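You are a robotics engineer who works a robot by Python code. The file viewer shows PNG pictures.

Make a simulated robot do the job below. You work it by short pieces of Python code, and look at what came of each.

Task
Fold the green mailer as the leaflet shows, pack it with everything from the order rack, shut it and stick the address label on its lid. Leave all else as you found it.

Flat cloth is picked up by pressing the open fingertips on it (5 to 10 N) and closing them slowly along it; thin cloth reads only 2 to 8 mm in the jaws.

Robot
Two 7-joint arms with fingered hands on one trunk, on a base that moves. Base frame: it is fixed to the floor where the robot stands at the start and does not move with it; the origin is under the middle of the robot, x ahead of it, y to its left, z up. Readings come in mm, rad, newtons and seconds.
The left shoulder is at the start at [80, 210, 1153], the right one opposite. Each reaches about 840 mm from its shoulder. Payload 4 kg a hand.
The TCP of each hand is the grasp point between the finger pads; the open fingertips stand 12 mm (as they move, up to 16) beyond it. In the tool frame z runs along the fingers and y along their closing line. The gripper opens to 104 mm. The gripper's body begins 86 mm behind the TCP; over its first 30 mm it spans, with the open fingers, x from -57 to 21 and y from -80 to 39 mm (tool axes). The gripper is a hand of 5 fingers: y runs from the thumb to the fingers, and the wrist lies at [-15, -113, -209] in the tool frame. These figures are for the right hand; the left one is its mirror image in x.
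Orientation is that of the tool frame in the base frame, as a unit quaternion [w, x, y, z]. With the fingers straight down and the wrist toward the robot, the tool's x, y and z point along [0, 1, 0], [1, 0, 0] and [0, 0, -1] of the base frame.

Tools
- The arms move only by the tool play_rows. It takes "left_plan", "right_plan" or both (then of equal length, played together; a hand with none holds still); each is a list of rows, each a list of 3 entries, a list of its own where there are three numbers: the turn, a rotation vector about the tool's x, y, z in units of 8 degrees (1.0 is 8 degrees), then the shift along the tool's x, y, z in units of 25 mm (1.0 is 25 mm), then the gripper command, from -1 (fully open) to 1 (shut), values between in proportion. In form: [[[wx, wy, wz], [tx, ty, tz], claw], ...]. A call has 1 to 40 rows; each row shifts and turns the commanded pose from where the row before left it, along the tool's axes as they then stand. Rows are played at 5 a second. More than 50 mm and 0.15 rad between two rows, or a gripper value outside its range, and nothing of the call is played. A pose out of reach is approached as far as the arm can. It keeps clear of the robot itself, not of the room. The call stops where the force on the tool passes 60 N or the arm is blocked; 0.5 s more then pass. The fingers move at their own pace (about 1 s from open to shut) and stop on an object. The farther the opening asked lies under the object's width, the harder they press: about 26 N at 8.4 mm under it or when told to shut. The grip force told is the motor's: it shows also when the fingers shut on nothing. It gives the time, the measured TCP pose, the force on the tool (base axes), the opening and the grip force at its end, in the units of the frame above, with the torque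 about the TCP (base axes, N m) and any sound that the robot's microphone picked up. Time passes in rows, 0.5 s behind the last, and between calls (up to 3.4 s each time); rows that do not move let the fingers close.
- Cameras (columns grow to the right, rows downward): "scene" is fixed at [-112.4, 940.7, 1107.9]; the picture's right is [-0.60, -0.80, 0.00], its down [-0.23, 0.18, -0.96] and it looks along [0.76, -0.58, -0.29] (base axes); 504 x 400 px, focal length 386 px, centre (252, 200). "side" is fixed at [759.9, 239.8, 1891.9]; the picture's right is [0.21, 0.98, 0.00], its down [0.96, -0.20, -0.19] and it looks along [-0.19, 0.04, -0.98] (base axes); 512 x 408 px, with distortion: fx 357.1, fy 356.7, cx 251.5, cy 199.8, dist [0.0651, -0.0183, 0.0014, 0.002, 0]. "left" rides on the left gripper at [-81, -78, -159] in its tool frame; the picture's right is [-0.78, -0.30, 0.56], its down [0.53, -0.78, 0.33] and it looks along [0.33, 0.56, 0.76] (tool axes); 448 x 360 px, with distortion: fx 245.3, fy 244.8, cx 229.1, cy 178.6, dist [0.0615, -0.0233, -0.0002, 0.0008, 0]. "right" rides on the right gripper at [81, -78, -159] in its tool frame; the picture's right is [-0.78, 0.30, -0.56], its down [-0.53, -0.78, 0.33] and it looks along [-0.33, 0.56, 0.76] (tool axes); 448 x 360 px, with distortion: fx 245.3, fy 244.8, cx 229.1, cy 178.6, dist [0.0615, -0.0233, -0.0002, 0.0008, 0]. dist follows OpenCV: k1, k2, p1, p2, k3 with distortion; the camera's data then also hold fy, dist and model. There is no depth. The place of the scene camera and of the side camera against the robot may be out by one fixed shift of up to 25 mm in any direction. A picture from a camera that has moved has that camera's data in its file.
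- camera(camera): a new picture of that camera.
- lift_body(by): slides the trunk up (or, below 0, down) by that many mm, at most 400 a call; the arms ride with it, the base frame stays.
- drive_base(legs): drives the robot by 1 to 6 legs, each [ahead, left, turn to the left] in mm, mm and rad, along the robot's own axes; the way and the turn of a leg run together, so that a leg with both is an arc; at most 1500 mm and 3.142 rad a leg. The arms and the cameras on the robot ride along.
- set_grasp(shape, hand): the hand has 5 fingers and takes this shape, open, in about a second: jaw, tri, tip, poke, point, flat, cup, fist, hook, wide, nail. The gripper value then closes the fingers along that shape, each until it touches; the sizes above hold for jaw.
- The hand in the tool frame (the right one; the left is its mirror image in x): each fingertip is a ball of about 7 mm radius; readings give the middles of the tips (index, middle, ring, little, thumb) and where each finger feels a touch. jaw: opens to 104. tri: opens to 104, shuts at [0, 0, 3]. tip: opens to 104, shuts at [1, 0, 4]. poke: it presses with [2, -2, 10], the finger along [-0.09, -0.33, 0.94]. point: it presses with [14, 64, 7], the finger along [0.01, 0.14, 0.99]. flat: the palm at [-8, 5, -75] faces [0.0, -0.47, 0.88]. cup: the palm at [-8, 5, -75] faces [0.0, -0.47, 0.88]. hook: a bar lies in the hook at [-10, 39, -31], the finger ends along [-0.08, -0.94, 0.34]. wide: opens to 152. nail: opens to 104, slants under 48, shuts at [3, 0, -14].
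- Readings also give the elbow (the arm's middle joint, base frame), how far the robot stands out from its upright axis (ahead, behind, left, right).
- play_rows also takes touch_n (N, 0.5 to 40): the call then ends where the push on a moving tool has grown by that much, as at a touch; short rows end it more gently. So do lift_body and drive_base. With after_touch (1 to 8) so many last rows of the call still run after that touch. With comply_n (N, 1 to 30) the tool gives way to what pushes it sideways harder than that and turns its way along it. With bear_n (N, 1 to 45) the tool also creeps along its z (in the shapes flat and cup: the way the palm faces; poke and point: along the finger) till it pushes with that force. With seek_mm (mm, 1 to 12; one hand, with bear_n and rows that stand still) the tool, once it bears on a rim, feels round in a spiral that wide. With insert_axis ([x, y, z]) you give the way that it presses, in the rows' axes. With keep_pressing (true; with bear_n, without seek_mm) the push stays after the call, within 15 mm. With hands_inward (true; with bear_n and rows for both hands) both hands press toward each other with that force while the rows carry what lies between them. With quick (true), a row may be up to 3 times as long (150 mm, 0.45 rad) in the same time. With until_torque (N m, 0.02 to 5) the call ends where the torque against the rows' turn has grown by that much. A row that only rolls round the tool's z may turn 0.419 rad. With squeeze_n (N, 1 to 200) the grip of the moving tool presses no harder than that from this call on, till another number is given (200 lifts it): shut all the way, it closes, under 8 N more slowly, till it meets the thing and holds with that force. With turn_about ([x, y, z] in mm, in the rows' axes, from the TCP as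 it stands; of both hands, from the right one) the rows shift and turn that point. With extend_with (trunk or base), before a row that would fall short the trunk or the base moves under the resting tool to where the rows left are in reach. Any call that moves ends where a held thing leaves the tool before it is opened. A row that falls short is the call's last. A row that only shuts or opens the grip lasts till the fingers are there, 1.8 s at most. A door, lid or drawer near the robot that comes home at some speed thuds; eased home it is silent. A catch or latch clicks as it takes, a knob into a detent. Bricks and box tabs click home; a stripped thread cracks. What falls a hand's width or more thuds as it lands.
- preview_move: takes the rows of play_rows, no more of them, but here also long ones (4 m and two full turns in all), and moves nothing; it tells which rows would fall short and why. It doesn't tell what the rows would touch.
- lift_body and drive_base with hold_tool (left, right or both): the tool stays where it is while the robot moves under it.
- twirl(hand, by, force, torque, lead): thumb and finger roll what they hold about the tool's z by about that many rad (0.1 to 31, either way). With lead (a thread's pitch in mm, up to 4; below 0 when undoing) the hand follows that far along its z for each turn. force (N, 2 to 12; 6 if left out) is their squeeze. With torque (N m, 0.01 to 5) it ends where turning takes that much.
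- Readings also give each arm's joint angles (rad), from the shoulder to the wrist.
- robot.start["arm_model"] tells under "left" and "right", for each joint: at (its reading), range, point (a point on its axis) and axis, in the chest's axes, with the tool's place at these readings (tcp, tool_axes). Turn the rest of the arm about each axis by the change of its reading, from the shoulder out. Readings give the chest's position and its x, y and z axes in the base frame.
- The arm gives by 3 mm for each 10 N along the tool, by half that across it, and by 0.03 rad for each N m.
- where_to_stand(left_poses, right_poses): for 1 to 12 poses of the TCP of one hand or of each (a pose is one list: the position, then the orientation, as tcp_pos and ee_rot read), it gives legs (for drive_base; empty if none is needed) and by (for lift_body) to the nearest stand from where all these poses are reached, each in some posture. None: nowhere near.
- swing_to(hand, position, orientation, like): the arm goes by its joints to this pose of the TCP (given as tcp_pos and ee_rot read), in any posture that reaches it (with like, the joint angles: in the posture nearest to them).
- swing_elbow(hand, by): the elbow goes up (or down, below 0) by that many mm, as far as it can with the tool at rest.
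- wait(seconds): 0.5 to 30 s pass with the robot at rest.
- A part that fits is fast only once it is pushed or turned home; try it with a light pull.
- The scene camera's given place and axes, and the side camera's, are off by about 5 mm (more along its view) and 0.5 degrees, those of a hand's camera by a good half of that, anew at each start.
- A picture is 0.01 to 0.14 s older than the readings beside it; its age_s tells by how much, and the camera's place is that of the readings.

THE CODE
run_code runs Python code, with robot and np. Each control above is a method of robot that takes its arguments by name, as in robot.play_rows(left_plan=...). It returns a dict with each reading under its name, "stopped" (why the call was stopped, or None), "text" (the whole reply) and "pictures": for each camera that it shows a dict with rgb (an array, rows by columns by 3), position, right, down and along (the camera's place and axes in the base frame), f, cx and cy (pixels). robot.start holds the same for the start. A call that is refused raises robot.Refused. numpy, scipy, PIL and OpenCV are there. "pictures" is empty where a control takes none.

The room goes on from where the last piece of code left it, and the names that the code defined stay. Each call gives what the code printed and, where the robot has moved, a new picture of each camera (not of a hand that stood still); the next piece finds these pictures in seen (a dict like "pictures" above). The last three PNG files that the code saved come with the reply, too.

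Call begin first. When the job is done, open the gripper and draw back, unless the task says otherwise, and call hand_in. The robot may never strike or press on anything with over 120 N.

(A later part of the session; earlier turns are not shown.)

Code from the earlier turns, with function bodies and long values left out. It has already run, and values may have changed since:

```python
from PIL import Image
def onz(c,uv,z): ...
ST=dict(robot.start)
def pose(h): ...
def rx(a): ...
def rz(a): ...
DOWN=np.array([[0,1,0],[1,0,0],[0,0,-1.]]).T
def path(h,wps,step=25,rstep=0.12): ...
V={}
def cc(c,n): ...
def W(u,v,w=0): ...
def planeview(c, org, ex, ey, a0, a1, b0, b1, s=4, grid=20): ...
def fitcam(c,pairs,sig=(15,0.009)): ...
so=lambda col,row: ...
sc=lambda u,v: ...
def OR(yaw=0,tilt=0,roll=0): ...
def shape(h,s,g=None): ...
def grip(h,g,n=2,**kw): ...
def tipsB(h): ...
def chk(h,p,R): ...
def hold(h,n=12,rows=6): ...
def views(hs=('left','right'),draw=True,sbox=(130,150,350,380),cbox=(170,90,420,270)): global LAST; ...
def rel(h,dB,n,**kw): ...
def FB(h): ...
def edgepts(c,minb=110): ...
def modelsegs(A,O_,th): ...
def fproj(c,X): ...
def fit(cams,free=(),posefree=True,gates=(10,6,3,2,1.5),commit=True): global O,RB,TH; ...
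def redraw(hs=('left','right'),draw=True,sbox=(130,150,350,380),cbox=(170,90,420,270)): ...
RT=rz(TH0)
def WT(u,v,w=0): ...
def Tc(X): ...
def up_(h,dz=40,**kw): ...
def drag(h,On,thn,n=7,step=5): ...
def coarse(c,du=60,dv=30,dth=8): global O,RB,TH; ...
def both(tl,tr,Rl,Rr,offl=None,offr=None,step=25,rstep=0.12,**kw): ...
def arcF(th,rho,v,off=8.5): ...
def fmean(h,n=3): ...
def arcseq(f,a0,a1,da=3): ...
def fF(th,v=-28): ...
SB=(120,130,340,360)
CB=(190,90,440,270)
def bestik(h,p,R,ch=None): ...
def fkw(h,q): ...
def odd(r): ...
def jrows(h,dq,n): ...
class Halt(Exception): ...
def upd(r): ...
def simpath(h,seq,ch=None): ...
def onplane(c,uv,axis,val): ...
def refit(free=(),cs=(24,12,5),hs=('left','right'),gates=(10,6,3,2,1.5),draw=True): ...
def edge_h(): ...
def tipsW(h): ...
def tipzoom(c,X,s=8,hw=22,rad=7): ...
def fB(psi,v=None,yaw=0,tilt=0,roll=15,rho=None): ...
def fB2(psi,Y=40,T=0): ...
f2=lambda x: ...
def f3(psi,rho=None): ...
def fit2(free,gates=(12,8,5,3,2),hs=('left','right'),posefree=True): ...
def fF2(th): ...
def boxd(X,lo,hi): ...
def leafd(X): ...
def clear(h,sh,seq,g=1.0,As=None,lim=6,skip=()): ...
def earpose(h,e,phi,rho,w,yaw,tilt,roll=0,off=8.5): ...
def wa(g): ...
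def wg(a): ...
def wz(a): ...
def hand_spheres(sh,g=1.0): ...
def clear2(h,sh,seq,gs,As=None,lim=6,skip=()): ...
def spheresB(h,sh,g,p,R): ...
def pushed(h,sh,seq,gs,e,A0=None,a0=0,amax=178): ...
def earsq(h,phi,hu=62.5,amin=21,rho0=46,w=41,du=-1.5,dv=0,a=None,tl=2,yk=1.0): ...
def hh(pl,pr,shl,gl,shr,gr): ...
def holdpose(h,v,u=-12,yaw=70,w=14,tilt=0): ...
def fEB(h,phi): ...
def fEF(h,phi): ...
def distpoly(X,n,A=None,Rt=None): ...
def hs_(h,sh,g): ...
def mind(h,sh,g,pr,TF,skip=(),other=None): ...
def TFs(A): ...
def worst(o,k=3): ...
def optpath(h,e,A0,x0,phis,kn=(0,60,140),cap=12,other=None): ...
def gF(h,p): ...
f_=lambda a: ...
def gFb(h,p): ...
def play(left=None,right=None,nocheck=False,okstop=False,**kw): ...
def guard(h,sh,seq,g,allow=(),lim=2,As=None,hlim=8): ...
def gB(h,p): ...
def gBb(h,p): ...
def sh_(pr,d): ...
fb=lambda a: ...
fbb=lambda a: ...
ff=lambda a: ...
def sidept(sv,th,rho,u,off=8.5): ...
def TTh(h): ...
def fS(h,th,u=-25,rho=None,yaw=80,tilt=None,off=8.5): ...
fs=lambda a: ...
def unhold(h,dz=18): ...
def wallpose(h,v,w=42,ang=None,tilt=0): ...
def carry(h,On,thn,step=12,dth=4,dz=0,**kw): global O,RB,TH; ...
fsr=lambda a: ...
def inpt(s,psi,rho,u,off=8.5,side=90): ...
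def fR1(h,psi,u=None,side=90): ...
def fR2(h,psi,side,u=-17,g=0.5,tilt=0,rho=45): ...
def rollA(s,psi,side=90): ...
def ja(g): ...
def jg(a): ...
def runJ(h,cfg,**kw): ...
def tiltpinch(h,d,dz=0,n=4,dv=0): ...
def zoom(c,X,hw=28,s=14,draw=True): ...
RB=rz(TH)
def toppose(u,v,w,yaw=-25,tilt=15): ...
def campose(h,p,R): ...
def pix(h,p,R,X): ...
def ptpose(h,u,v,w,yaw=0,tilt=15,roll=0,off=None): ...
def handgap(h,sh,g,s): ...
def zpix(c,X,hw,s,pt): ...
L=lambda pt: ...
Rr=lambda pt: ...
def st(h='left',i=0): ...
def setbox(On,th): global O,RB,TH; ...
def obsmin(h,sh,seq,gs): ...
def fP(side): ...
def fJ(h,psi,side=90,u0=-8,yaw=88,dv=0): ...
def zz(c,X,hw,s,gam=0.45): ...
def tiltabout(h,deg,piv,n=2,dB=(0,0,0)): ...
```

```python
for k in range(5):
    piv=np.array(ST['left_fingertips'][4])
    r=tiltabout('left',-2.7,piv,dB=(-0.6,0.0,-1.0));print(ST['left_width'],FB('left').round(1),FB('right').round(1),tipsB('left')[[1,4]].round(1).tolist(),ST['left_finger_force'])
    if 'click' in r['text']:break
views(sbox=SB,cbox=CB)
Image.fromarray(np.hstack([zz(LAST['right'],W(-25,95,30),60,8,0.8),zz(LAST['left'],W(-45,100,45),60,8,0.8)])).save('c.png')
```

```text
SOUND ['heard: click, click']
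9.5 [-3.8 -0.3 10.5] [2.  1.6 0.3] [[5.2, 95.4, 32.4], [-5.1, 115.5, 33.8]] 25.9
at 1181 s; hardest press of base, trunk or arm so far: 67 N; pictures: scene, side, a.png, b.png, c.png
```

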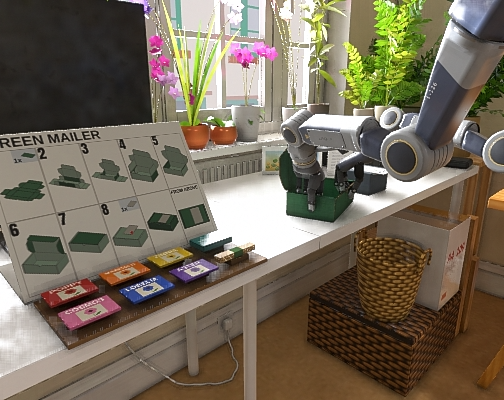

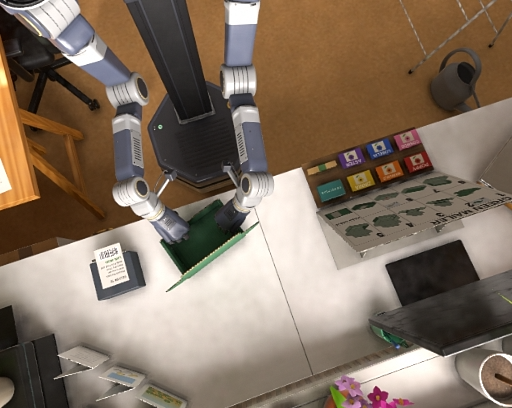

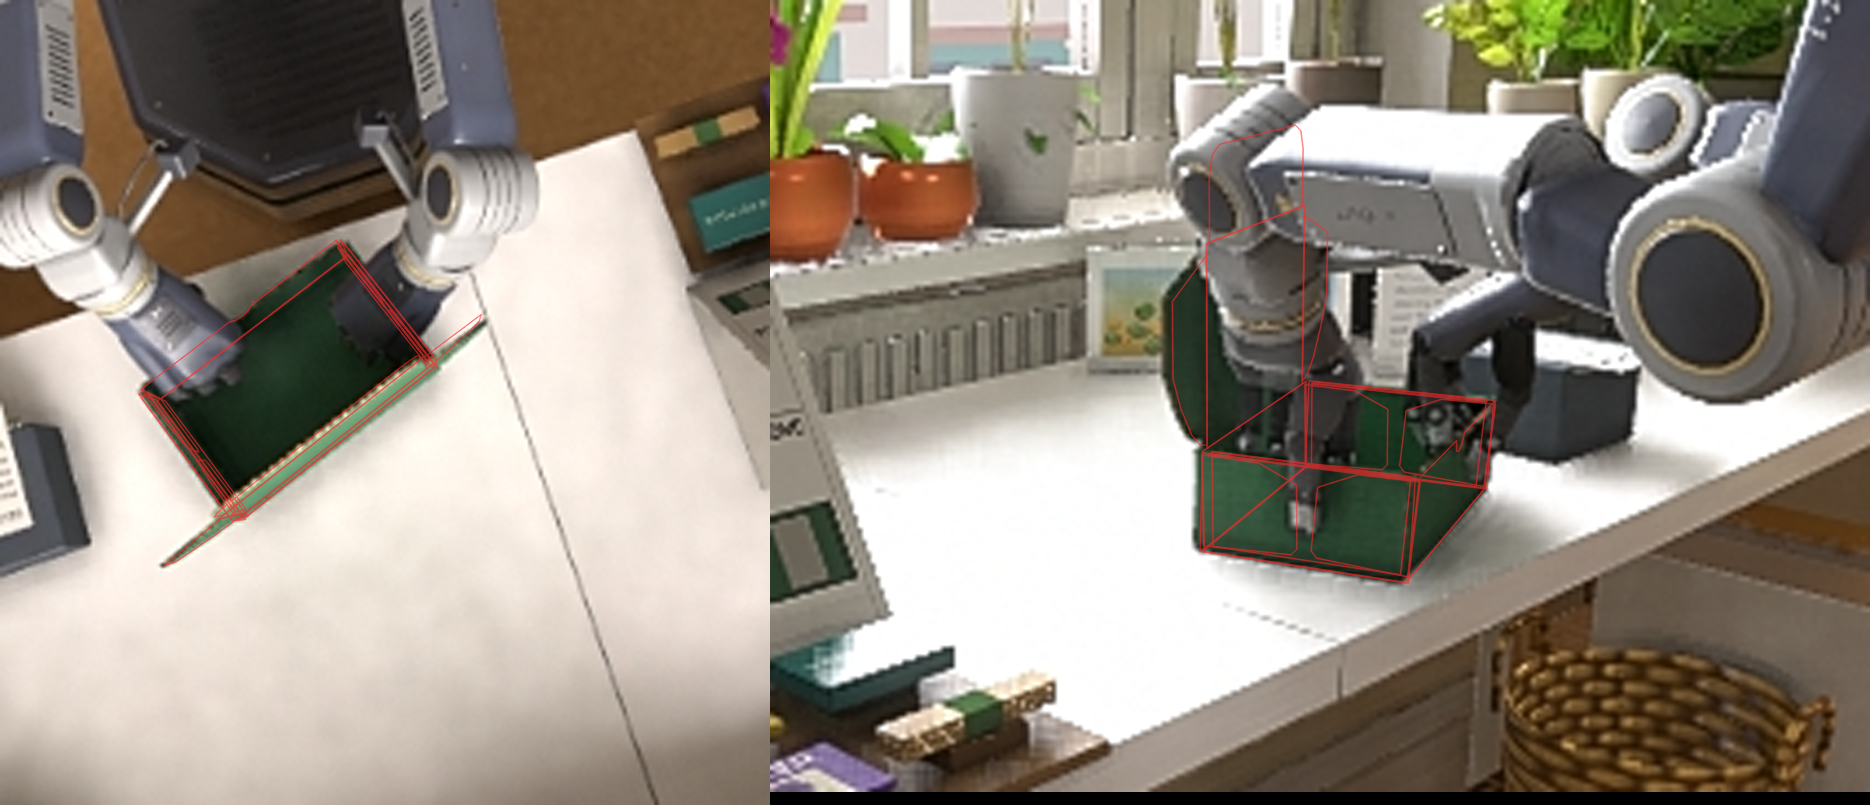

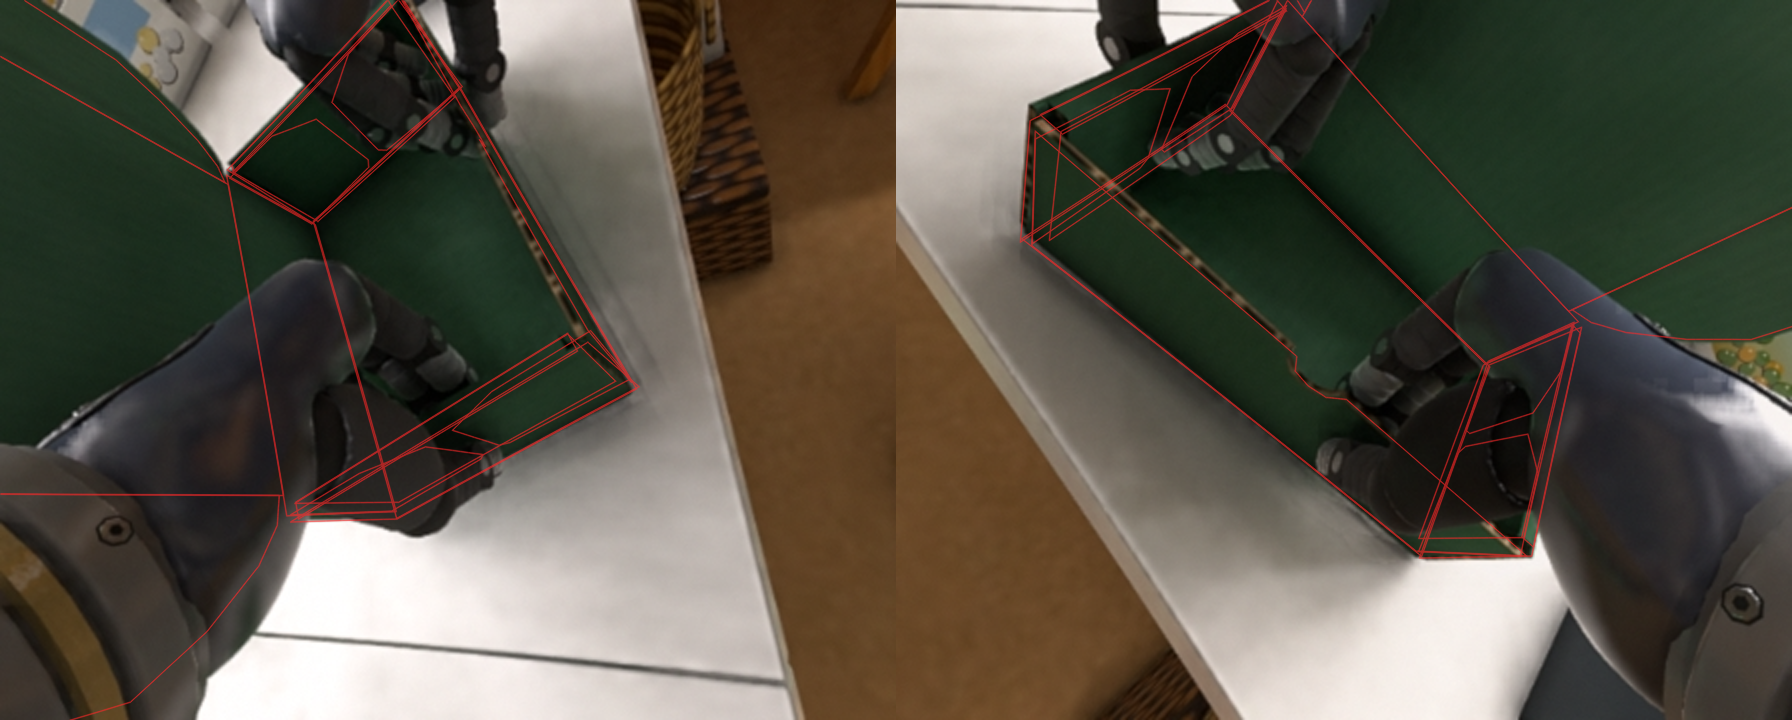

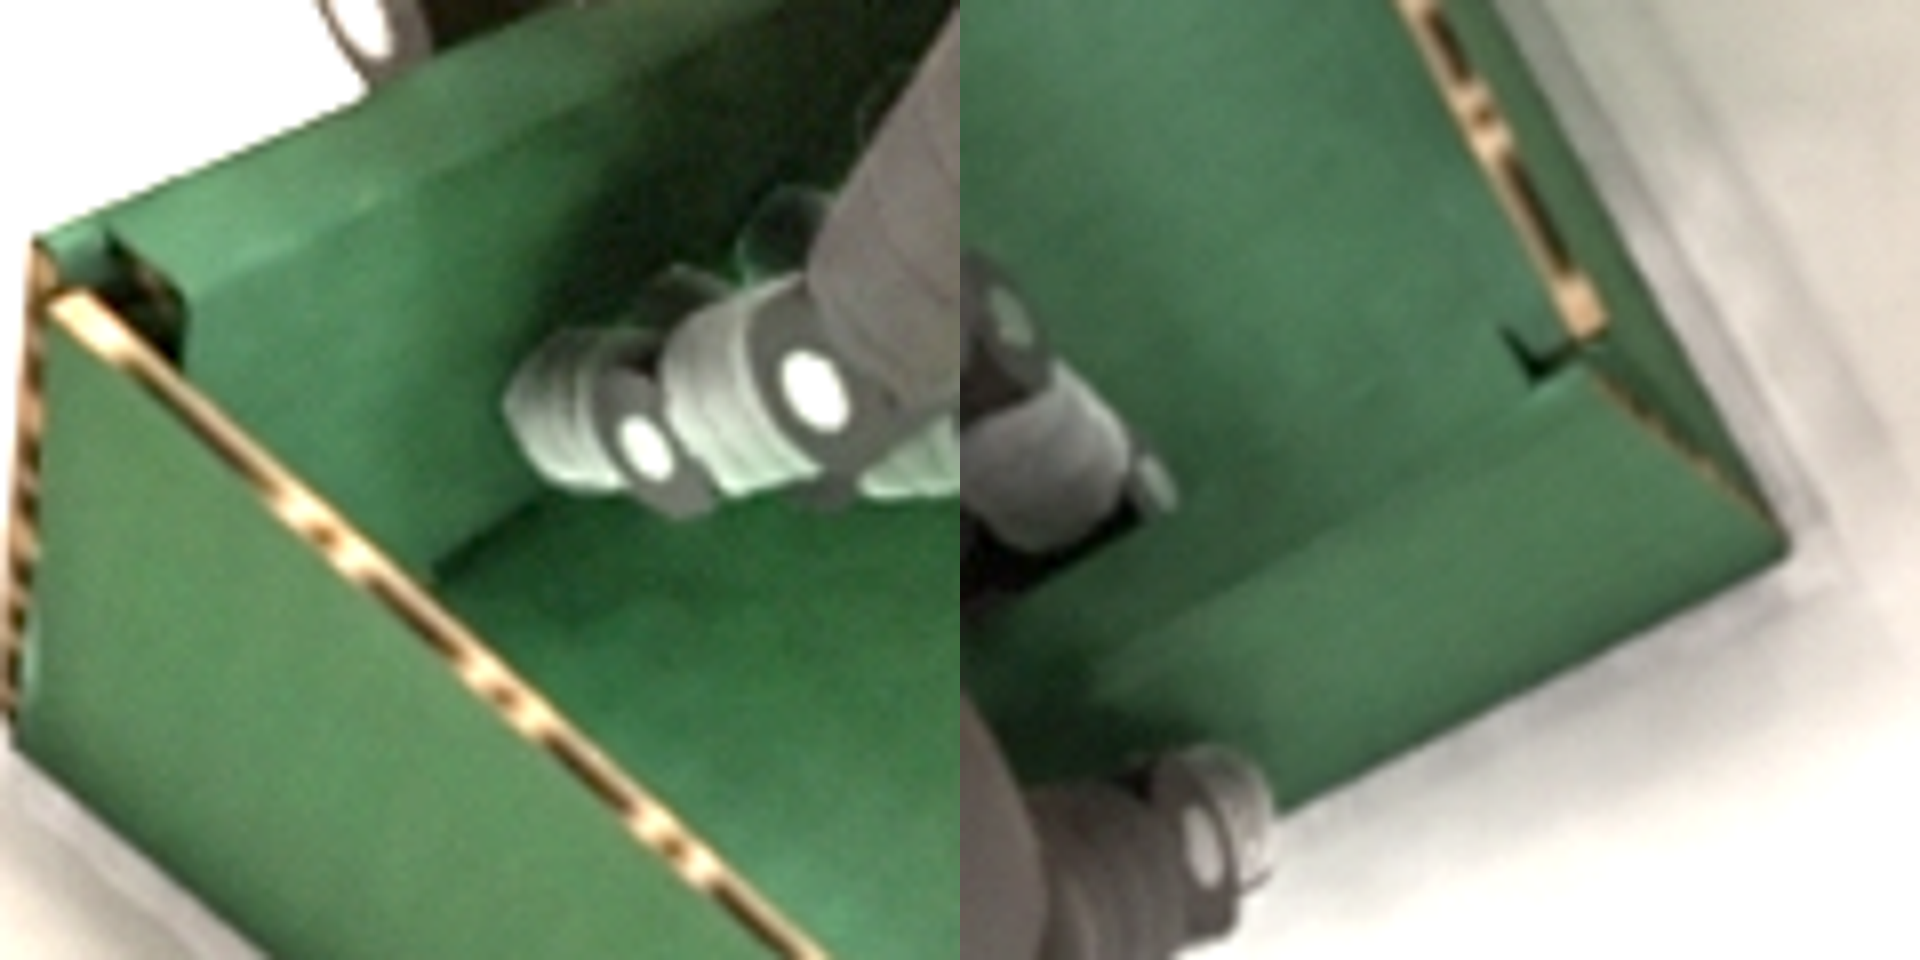

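```python
rel('left',[-2,0,4],2);print(FB('left'))
grip('left',0.4,4);print(ST['left_width'],ST.get('left_touch'),FB('left'),FB('right'))
p,R=pose('left')
seq=path('left',[(p+[0,0,90],R),(W(-60,170,170),OR(-50,0))]);guard('left','jaw',seq,0.4,lim=1)
play(left=seq,quiet=True)
refit(free=('front','back'),cs=None,gates=(6,4,3,2,1.5))
```

```text
[-0.22 -2.01  4.  ]
30.7 None [ 0.22  0.   -0.5 ] [-0.22 -0.67 -1.1 ]
clear left {}
  hands (68.7, 'f0', 'palm', 2)
fit [630.44 131.46  29.57] {'front': 85.9, 'back': 87.2} rms 0.64 [493, 322, 187, 109]
T [-49.67 -88.95   0.  ] 29.568224373364743
at 1186 s; hardest press of base, trunk or arm so far: 67 N; pictures: scene, left, side, a.png, b.png
```

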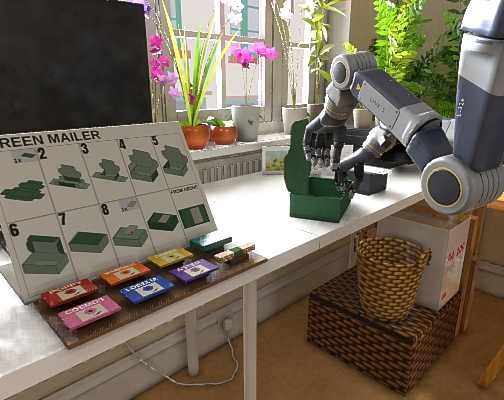

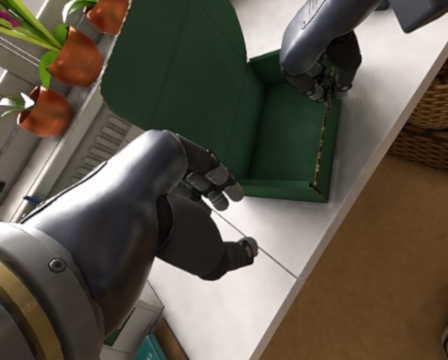

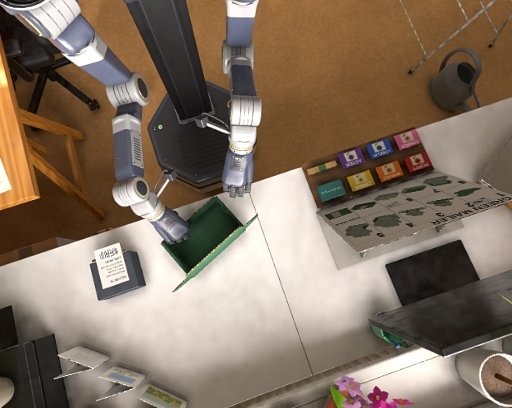

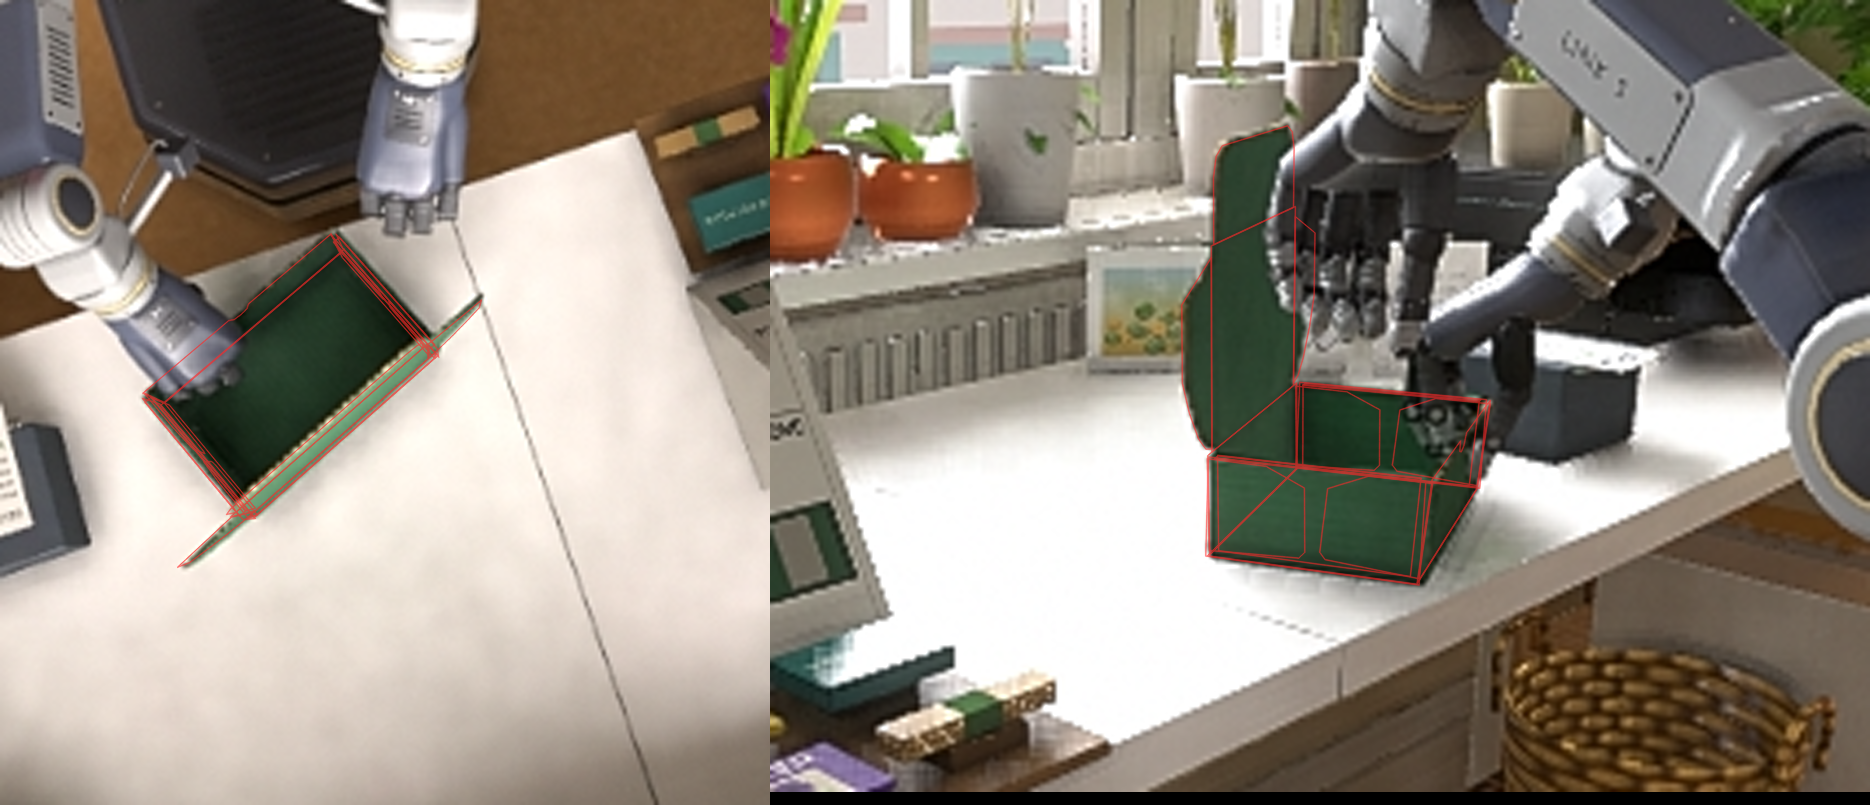

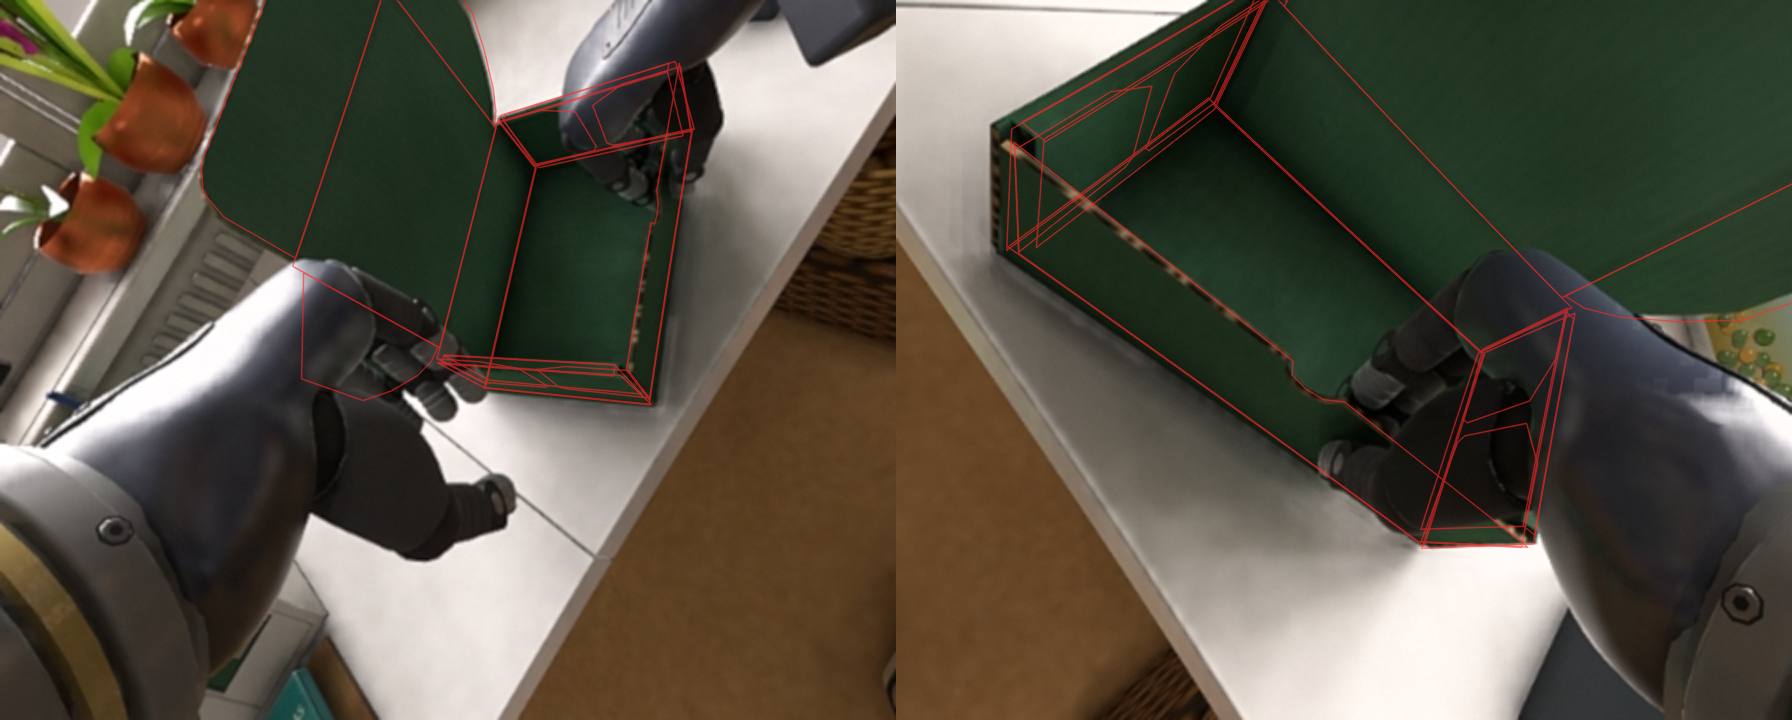

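```python
print(V.keys())
ims=[np.array(Image.fromarray(V[k]['rgb']).resize((896,720),Image.BICUBIC)) for k in ('rack0','leaf0','leaf1','l2')]
Image.fromarray(np.hstack(ims[:2])).save('a.png');Image.fromarray(np.hstack(ims[2:])).save('b.png')
```

```text
dict_keys(['leaf0', 'leaf1', 'rack0', 'home_l', 'l2', 'r2', 'hand_nail_0.3', 'hand_nail_1', 'hand_poke_1', 'hand_tip_0.5', 'hand_point_1', 'hand_jaw_0.5', 'r3'])
at 1186 s; hardest press of base, trunk or arm so far: 67 N; pictures: a.png, b.png
```

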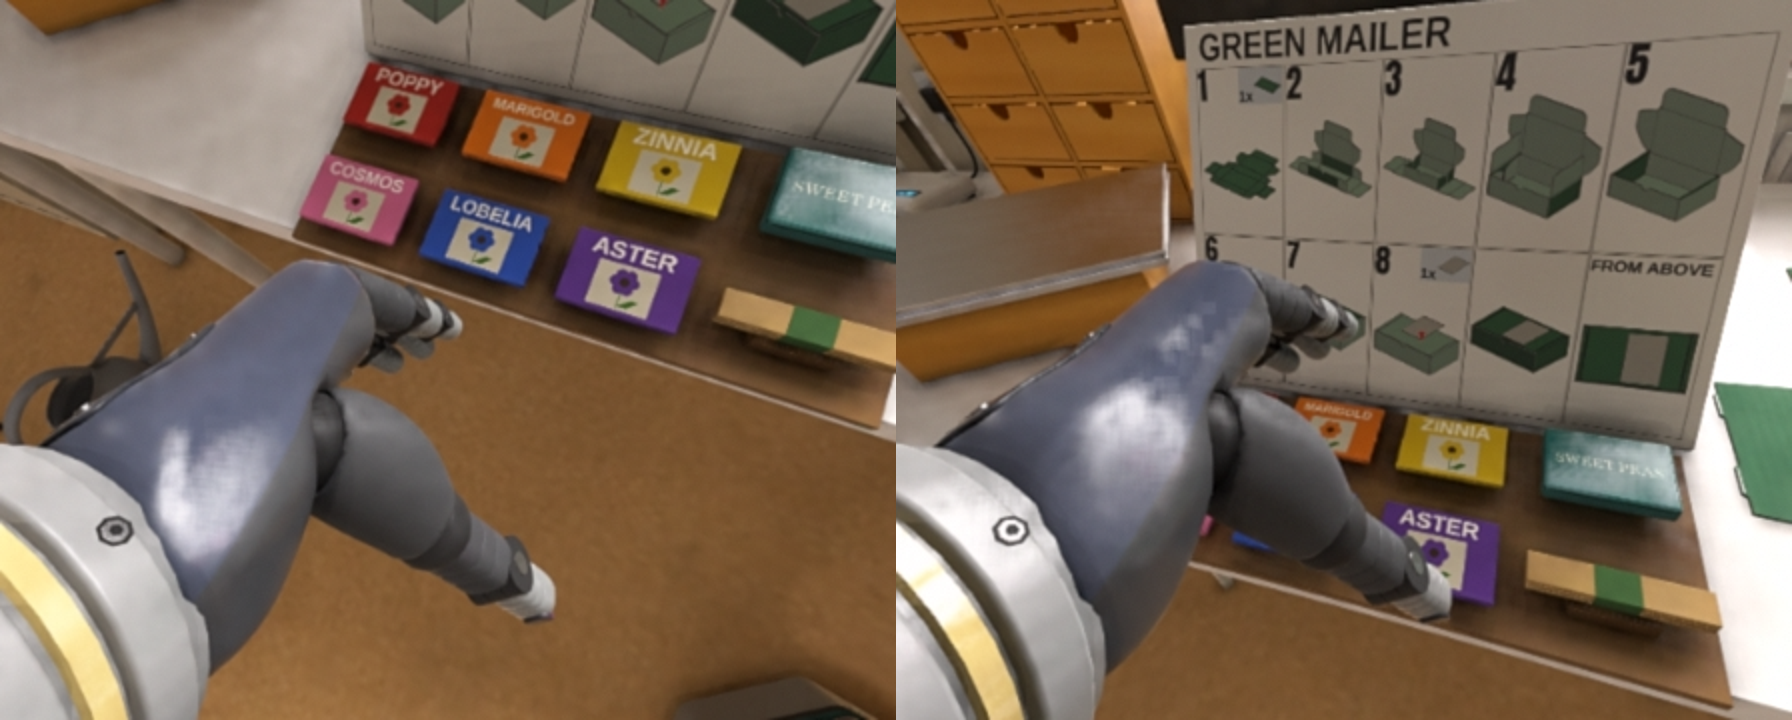

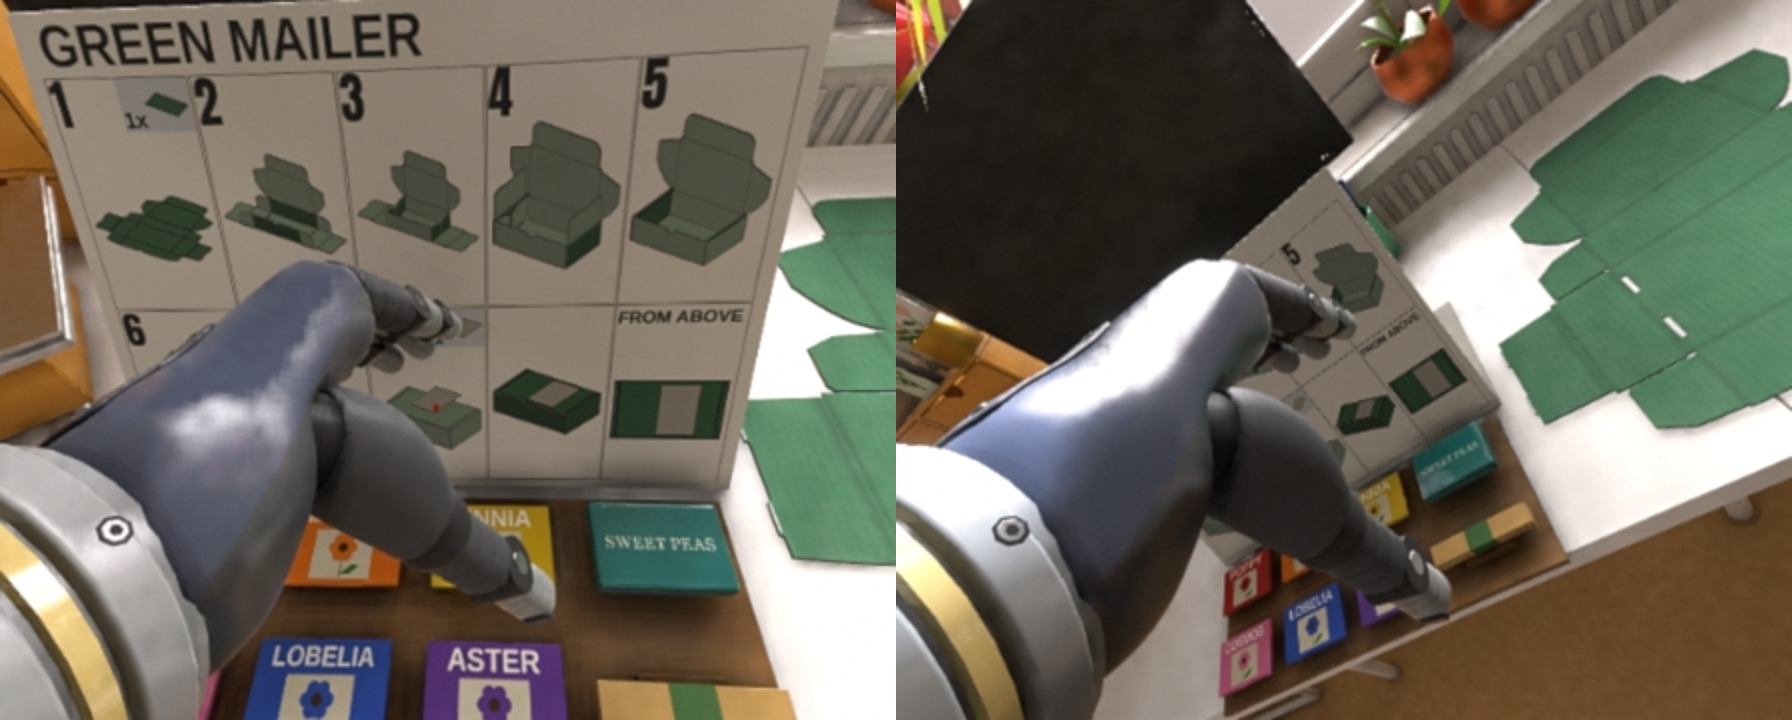

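```python
pl,Rl=pose('left');sl=path('left',[(WT(-230,330,220),RT@rz(-20)@DOWN)])
print(simpath('left',sl)[:3]);guard('left','jaw',sl,0.4,lim=10);play(left=sl,quiet=True)
carry('right',WT(-55,50,0),7,quiet=True)
refit(free=('front','back'),hs=('right',))
print(FB('right'),Tc(np.array(ST['right_elbow'])))
```

```text
(np.float64(-1.5178786984291324), np.float64(0.010000000000000009), np.float64(0.12505945663989987))
clear left {}
  hands (139.7, 'f0', 'cam', 0)
fit [610.01 272.31   6.24] {'front': 86.1, 'back': 87.1} rms 0.57 [449, 400, 261]
T [-52.79  53.34   0.  ] 6.2371463400296
[-0.51  0.86 -0.1 ] [-509.36 -118.71  214.8 ]
at 1193 s; hardest press of base, trunk or arm so far: 67 N; pictures: scene, right, left, side, a.png, b.png
```

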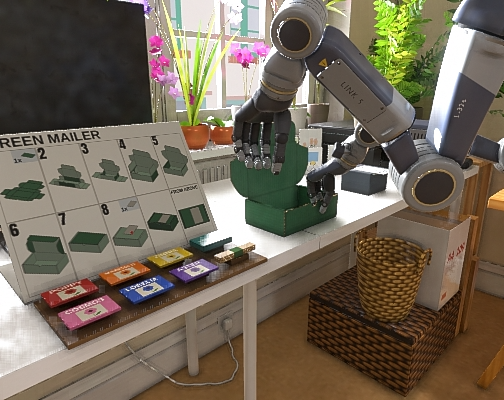

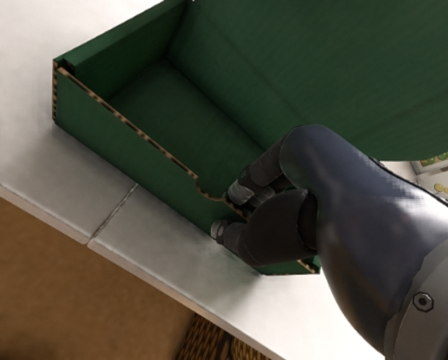

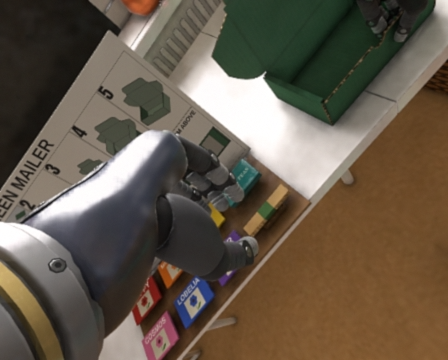

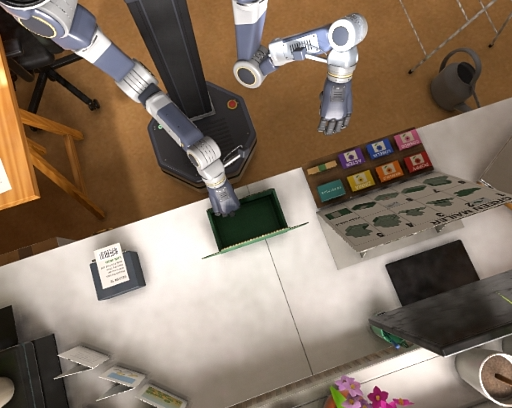

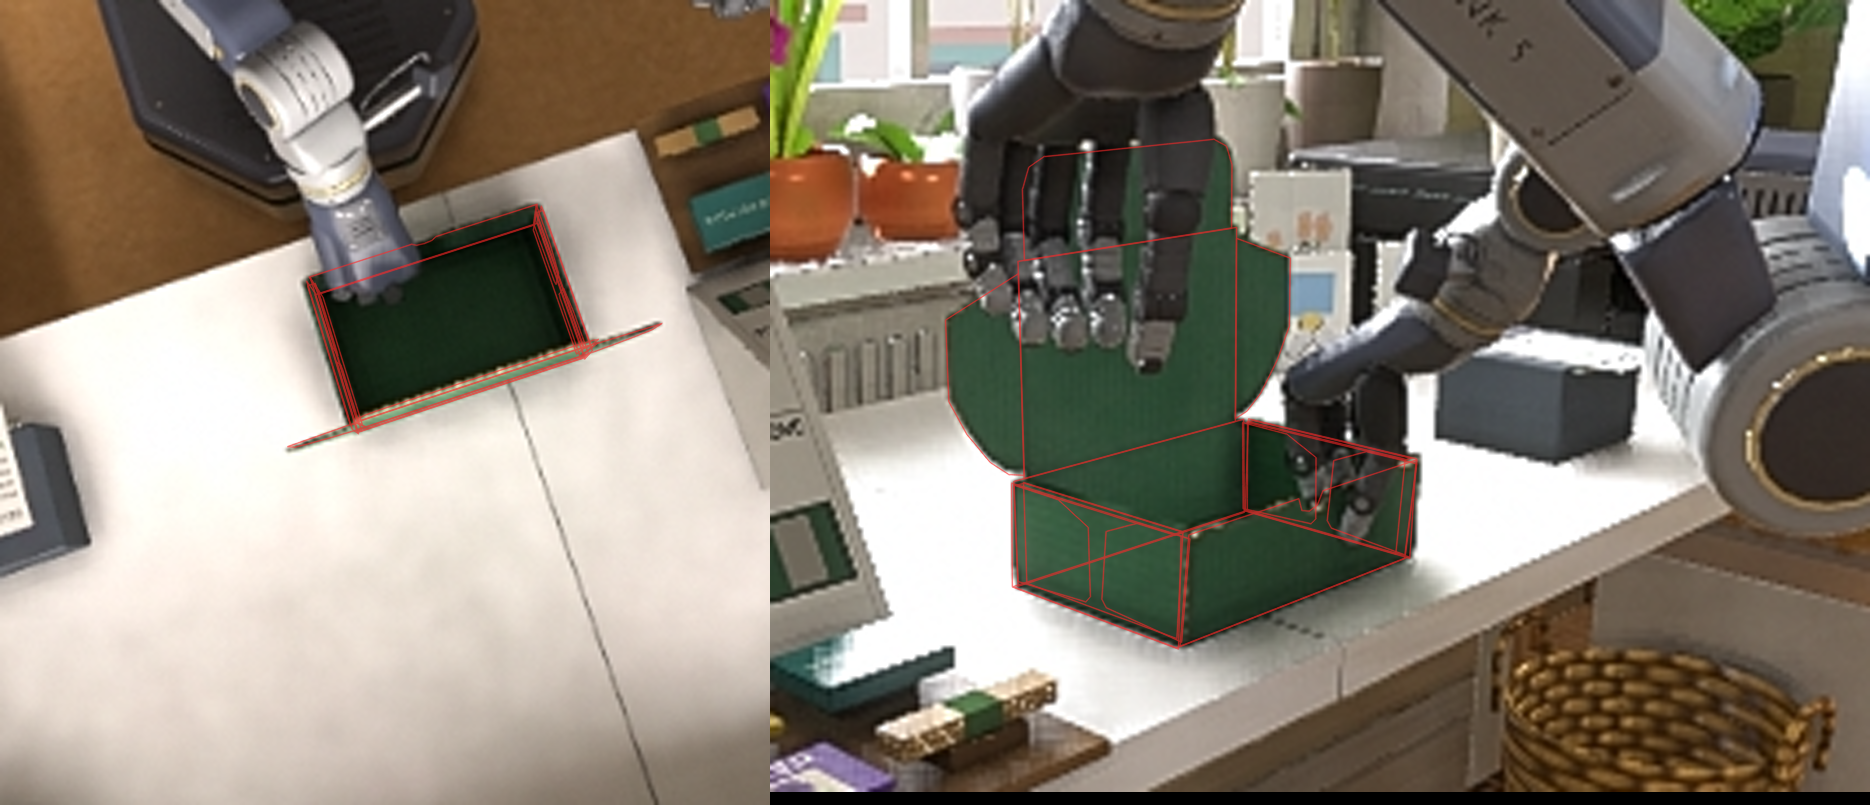

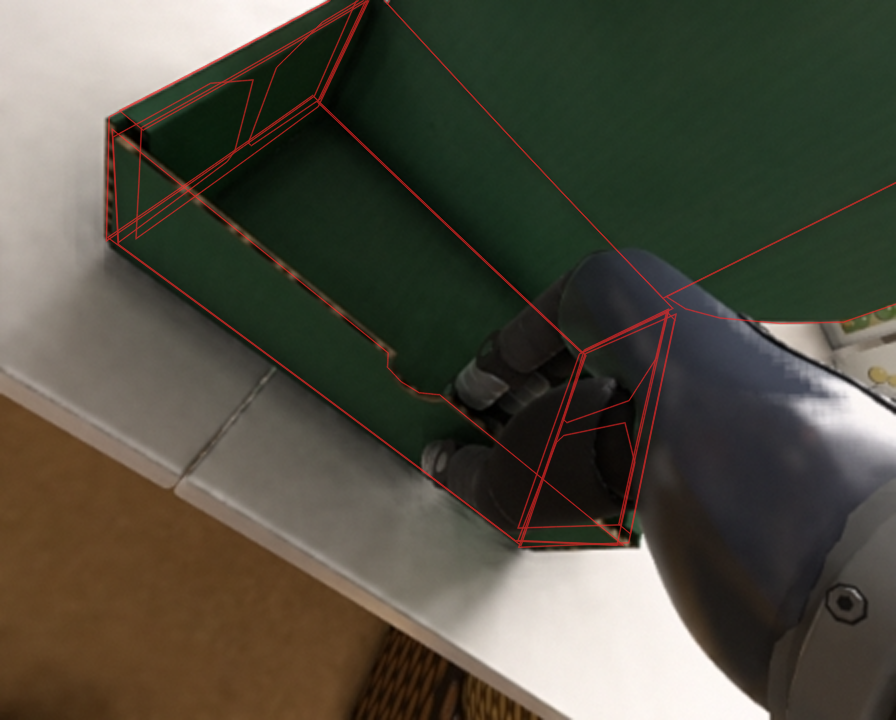

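```python
grip('right',0.4,4)
p,R=pose('right');seq=path('right',[(p+[0,0,80],R),(WT(-230,-120,190),RT@rz(10)@DOWN)])
guard('right','jaw',seq,0.4,lim=1);play(right=seq,quiet=True)
refit(free=('front','back'),hs=('left',),cs=None)
def topT(c,z,u0=-190,u1=-10,v0=255,v1=710,s=4,grid=20):
    # right = -v, up = +u
    return planeview(c,WT(0,0,z),-RT[:,1],RT[:,0],-v1,-v0,u0,u1,s,grid)
print(Tc(onz(LAST['side'],(455,90),0)),ST['stands out'],ST['robot x, y, heading'])
Image.fromarray(np.vstack([topT(LAST['side'],45),topT(cc(V['rack0'],'left'),45)])).save('c.png')
```

```text
clear right {}
  hands (182.0, 'cam', 'palm', 3)
fit [610.67 271.97   6.3 ] {'front': 84.5, 'back': 87.3} rms 0.57 [479, 455, 324]
T [-52.17  52.93   0.  ] 6.30372448043382
[-484.6  1405.18 -734.4 ] [455.0, 270.0, 435.0, 298.0] [51.8, 152.5, 0.123]
at 1198 s; hardest press of base, trunk or arm so far: 67 N; pictures: scene, right, side, a.png, b.png, c.png
```

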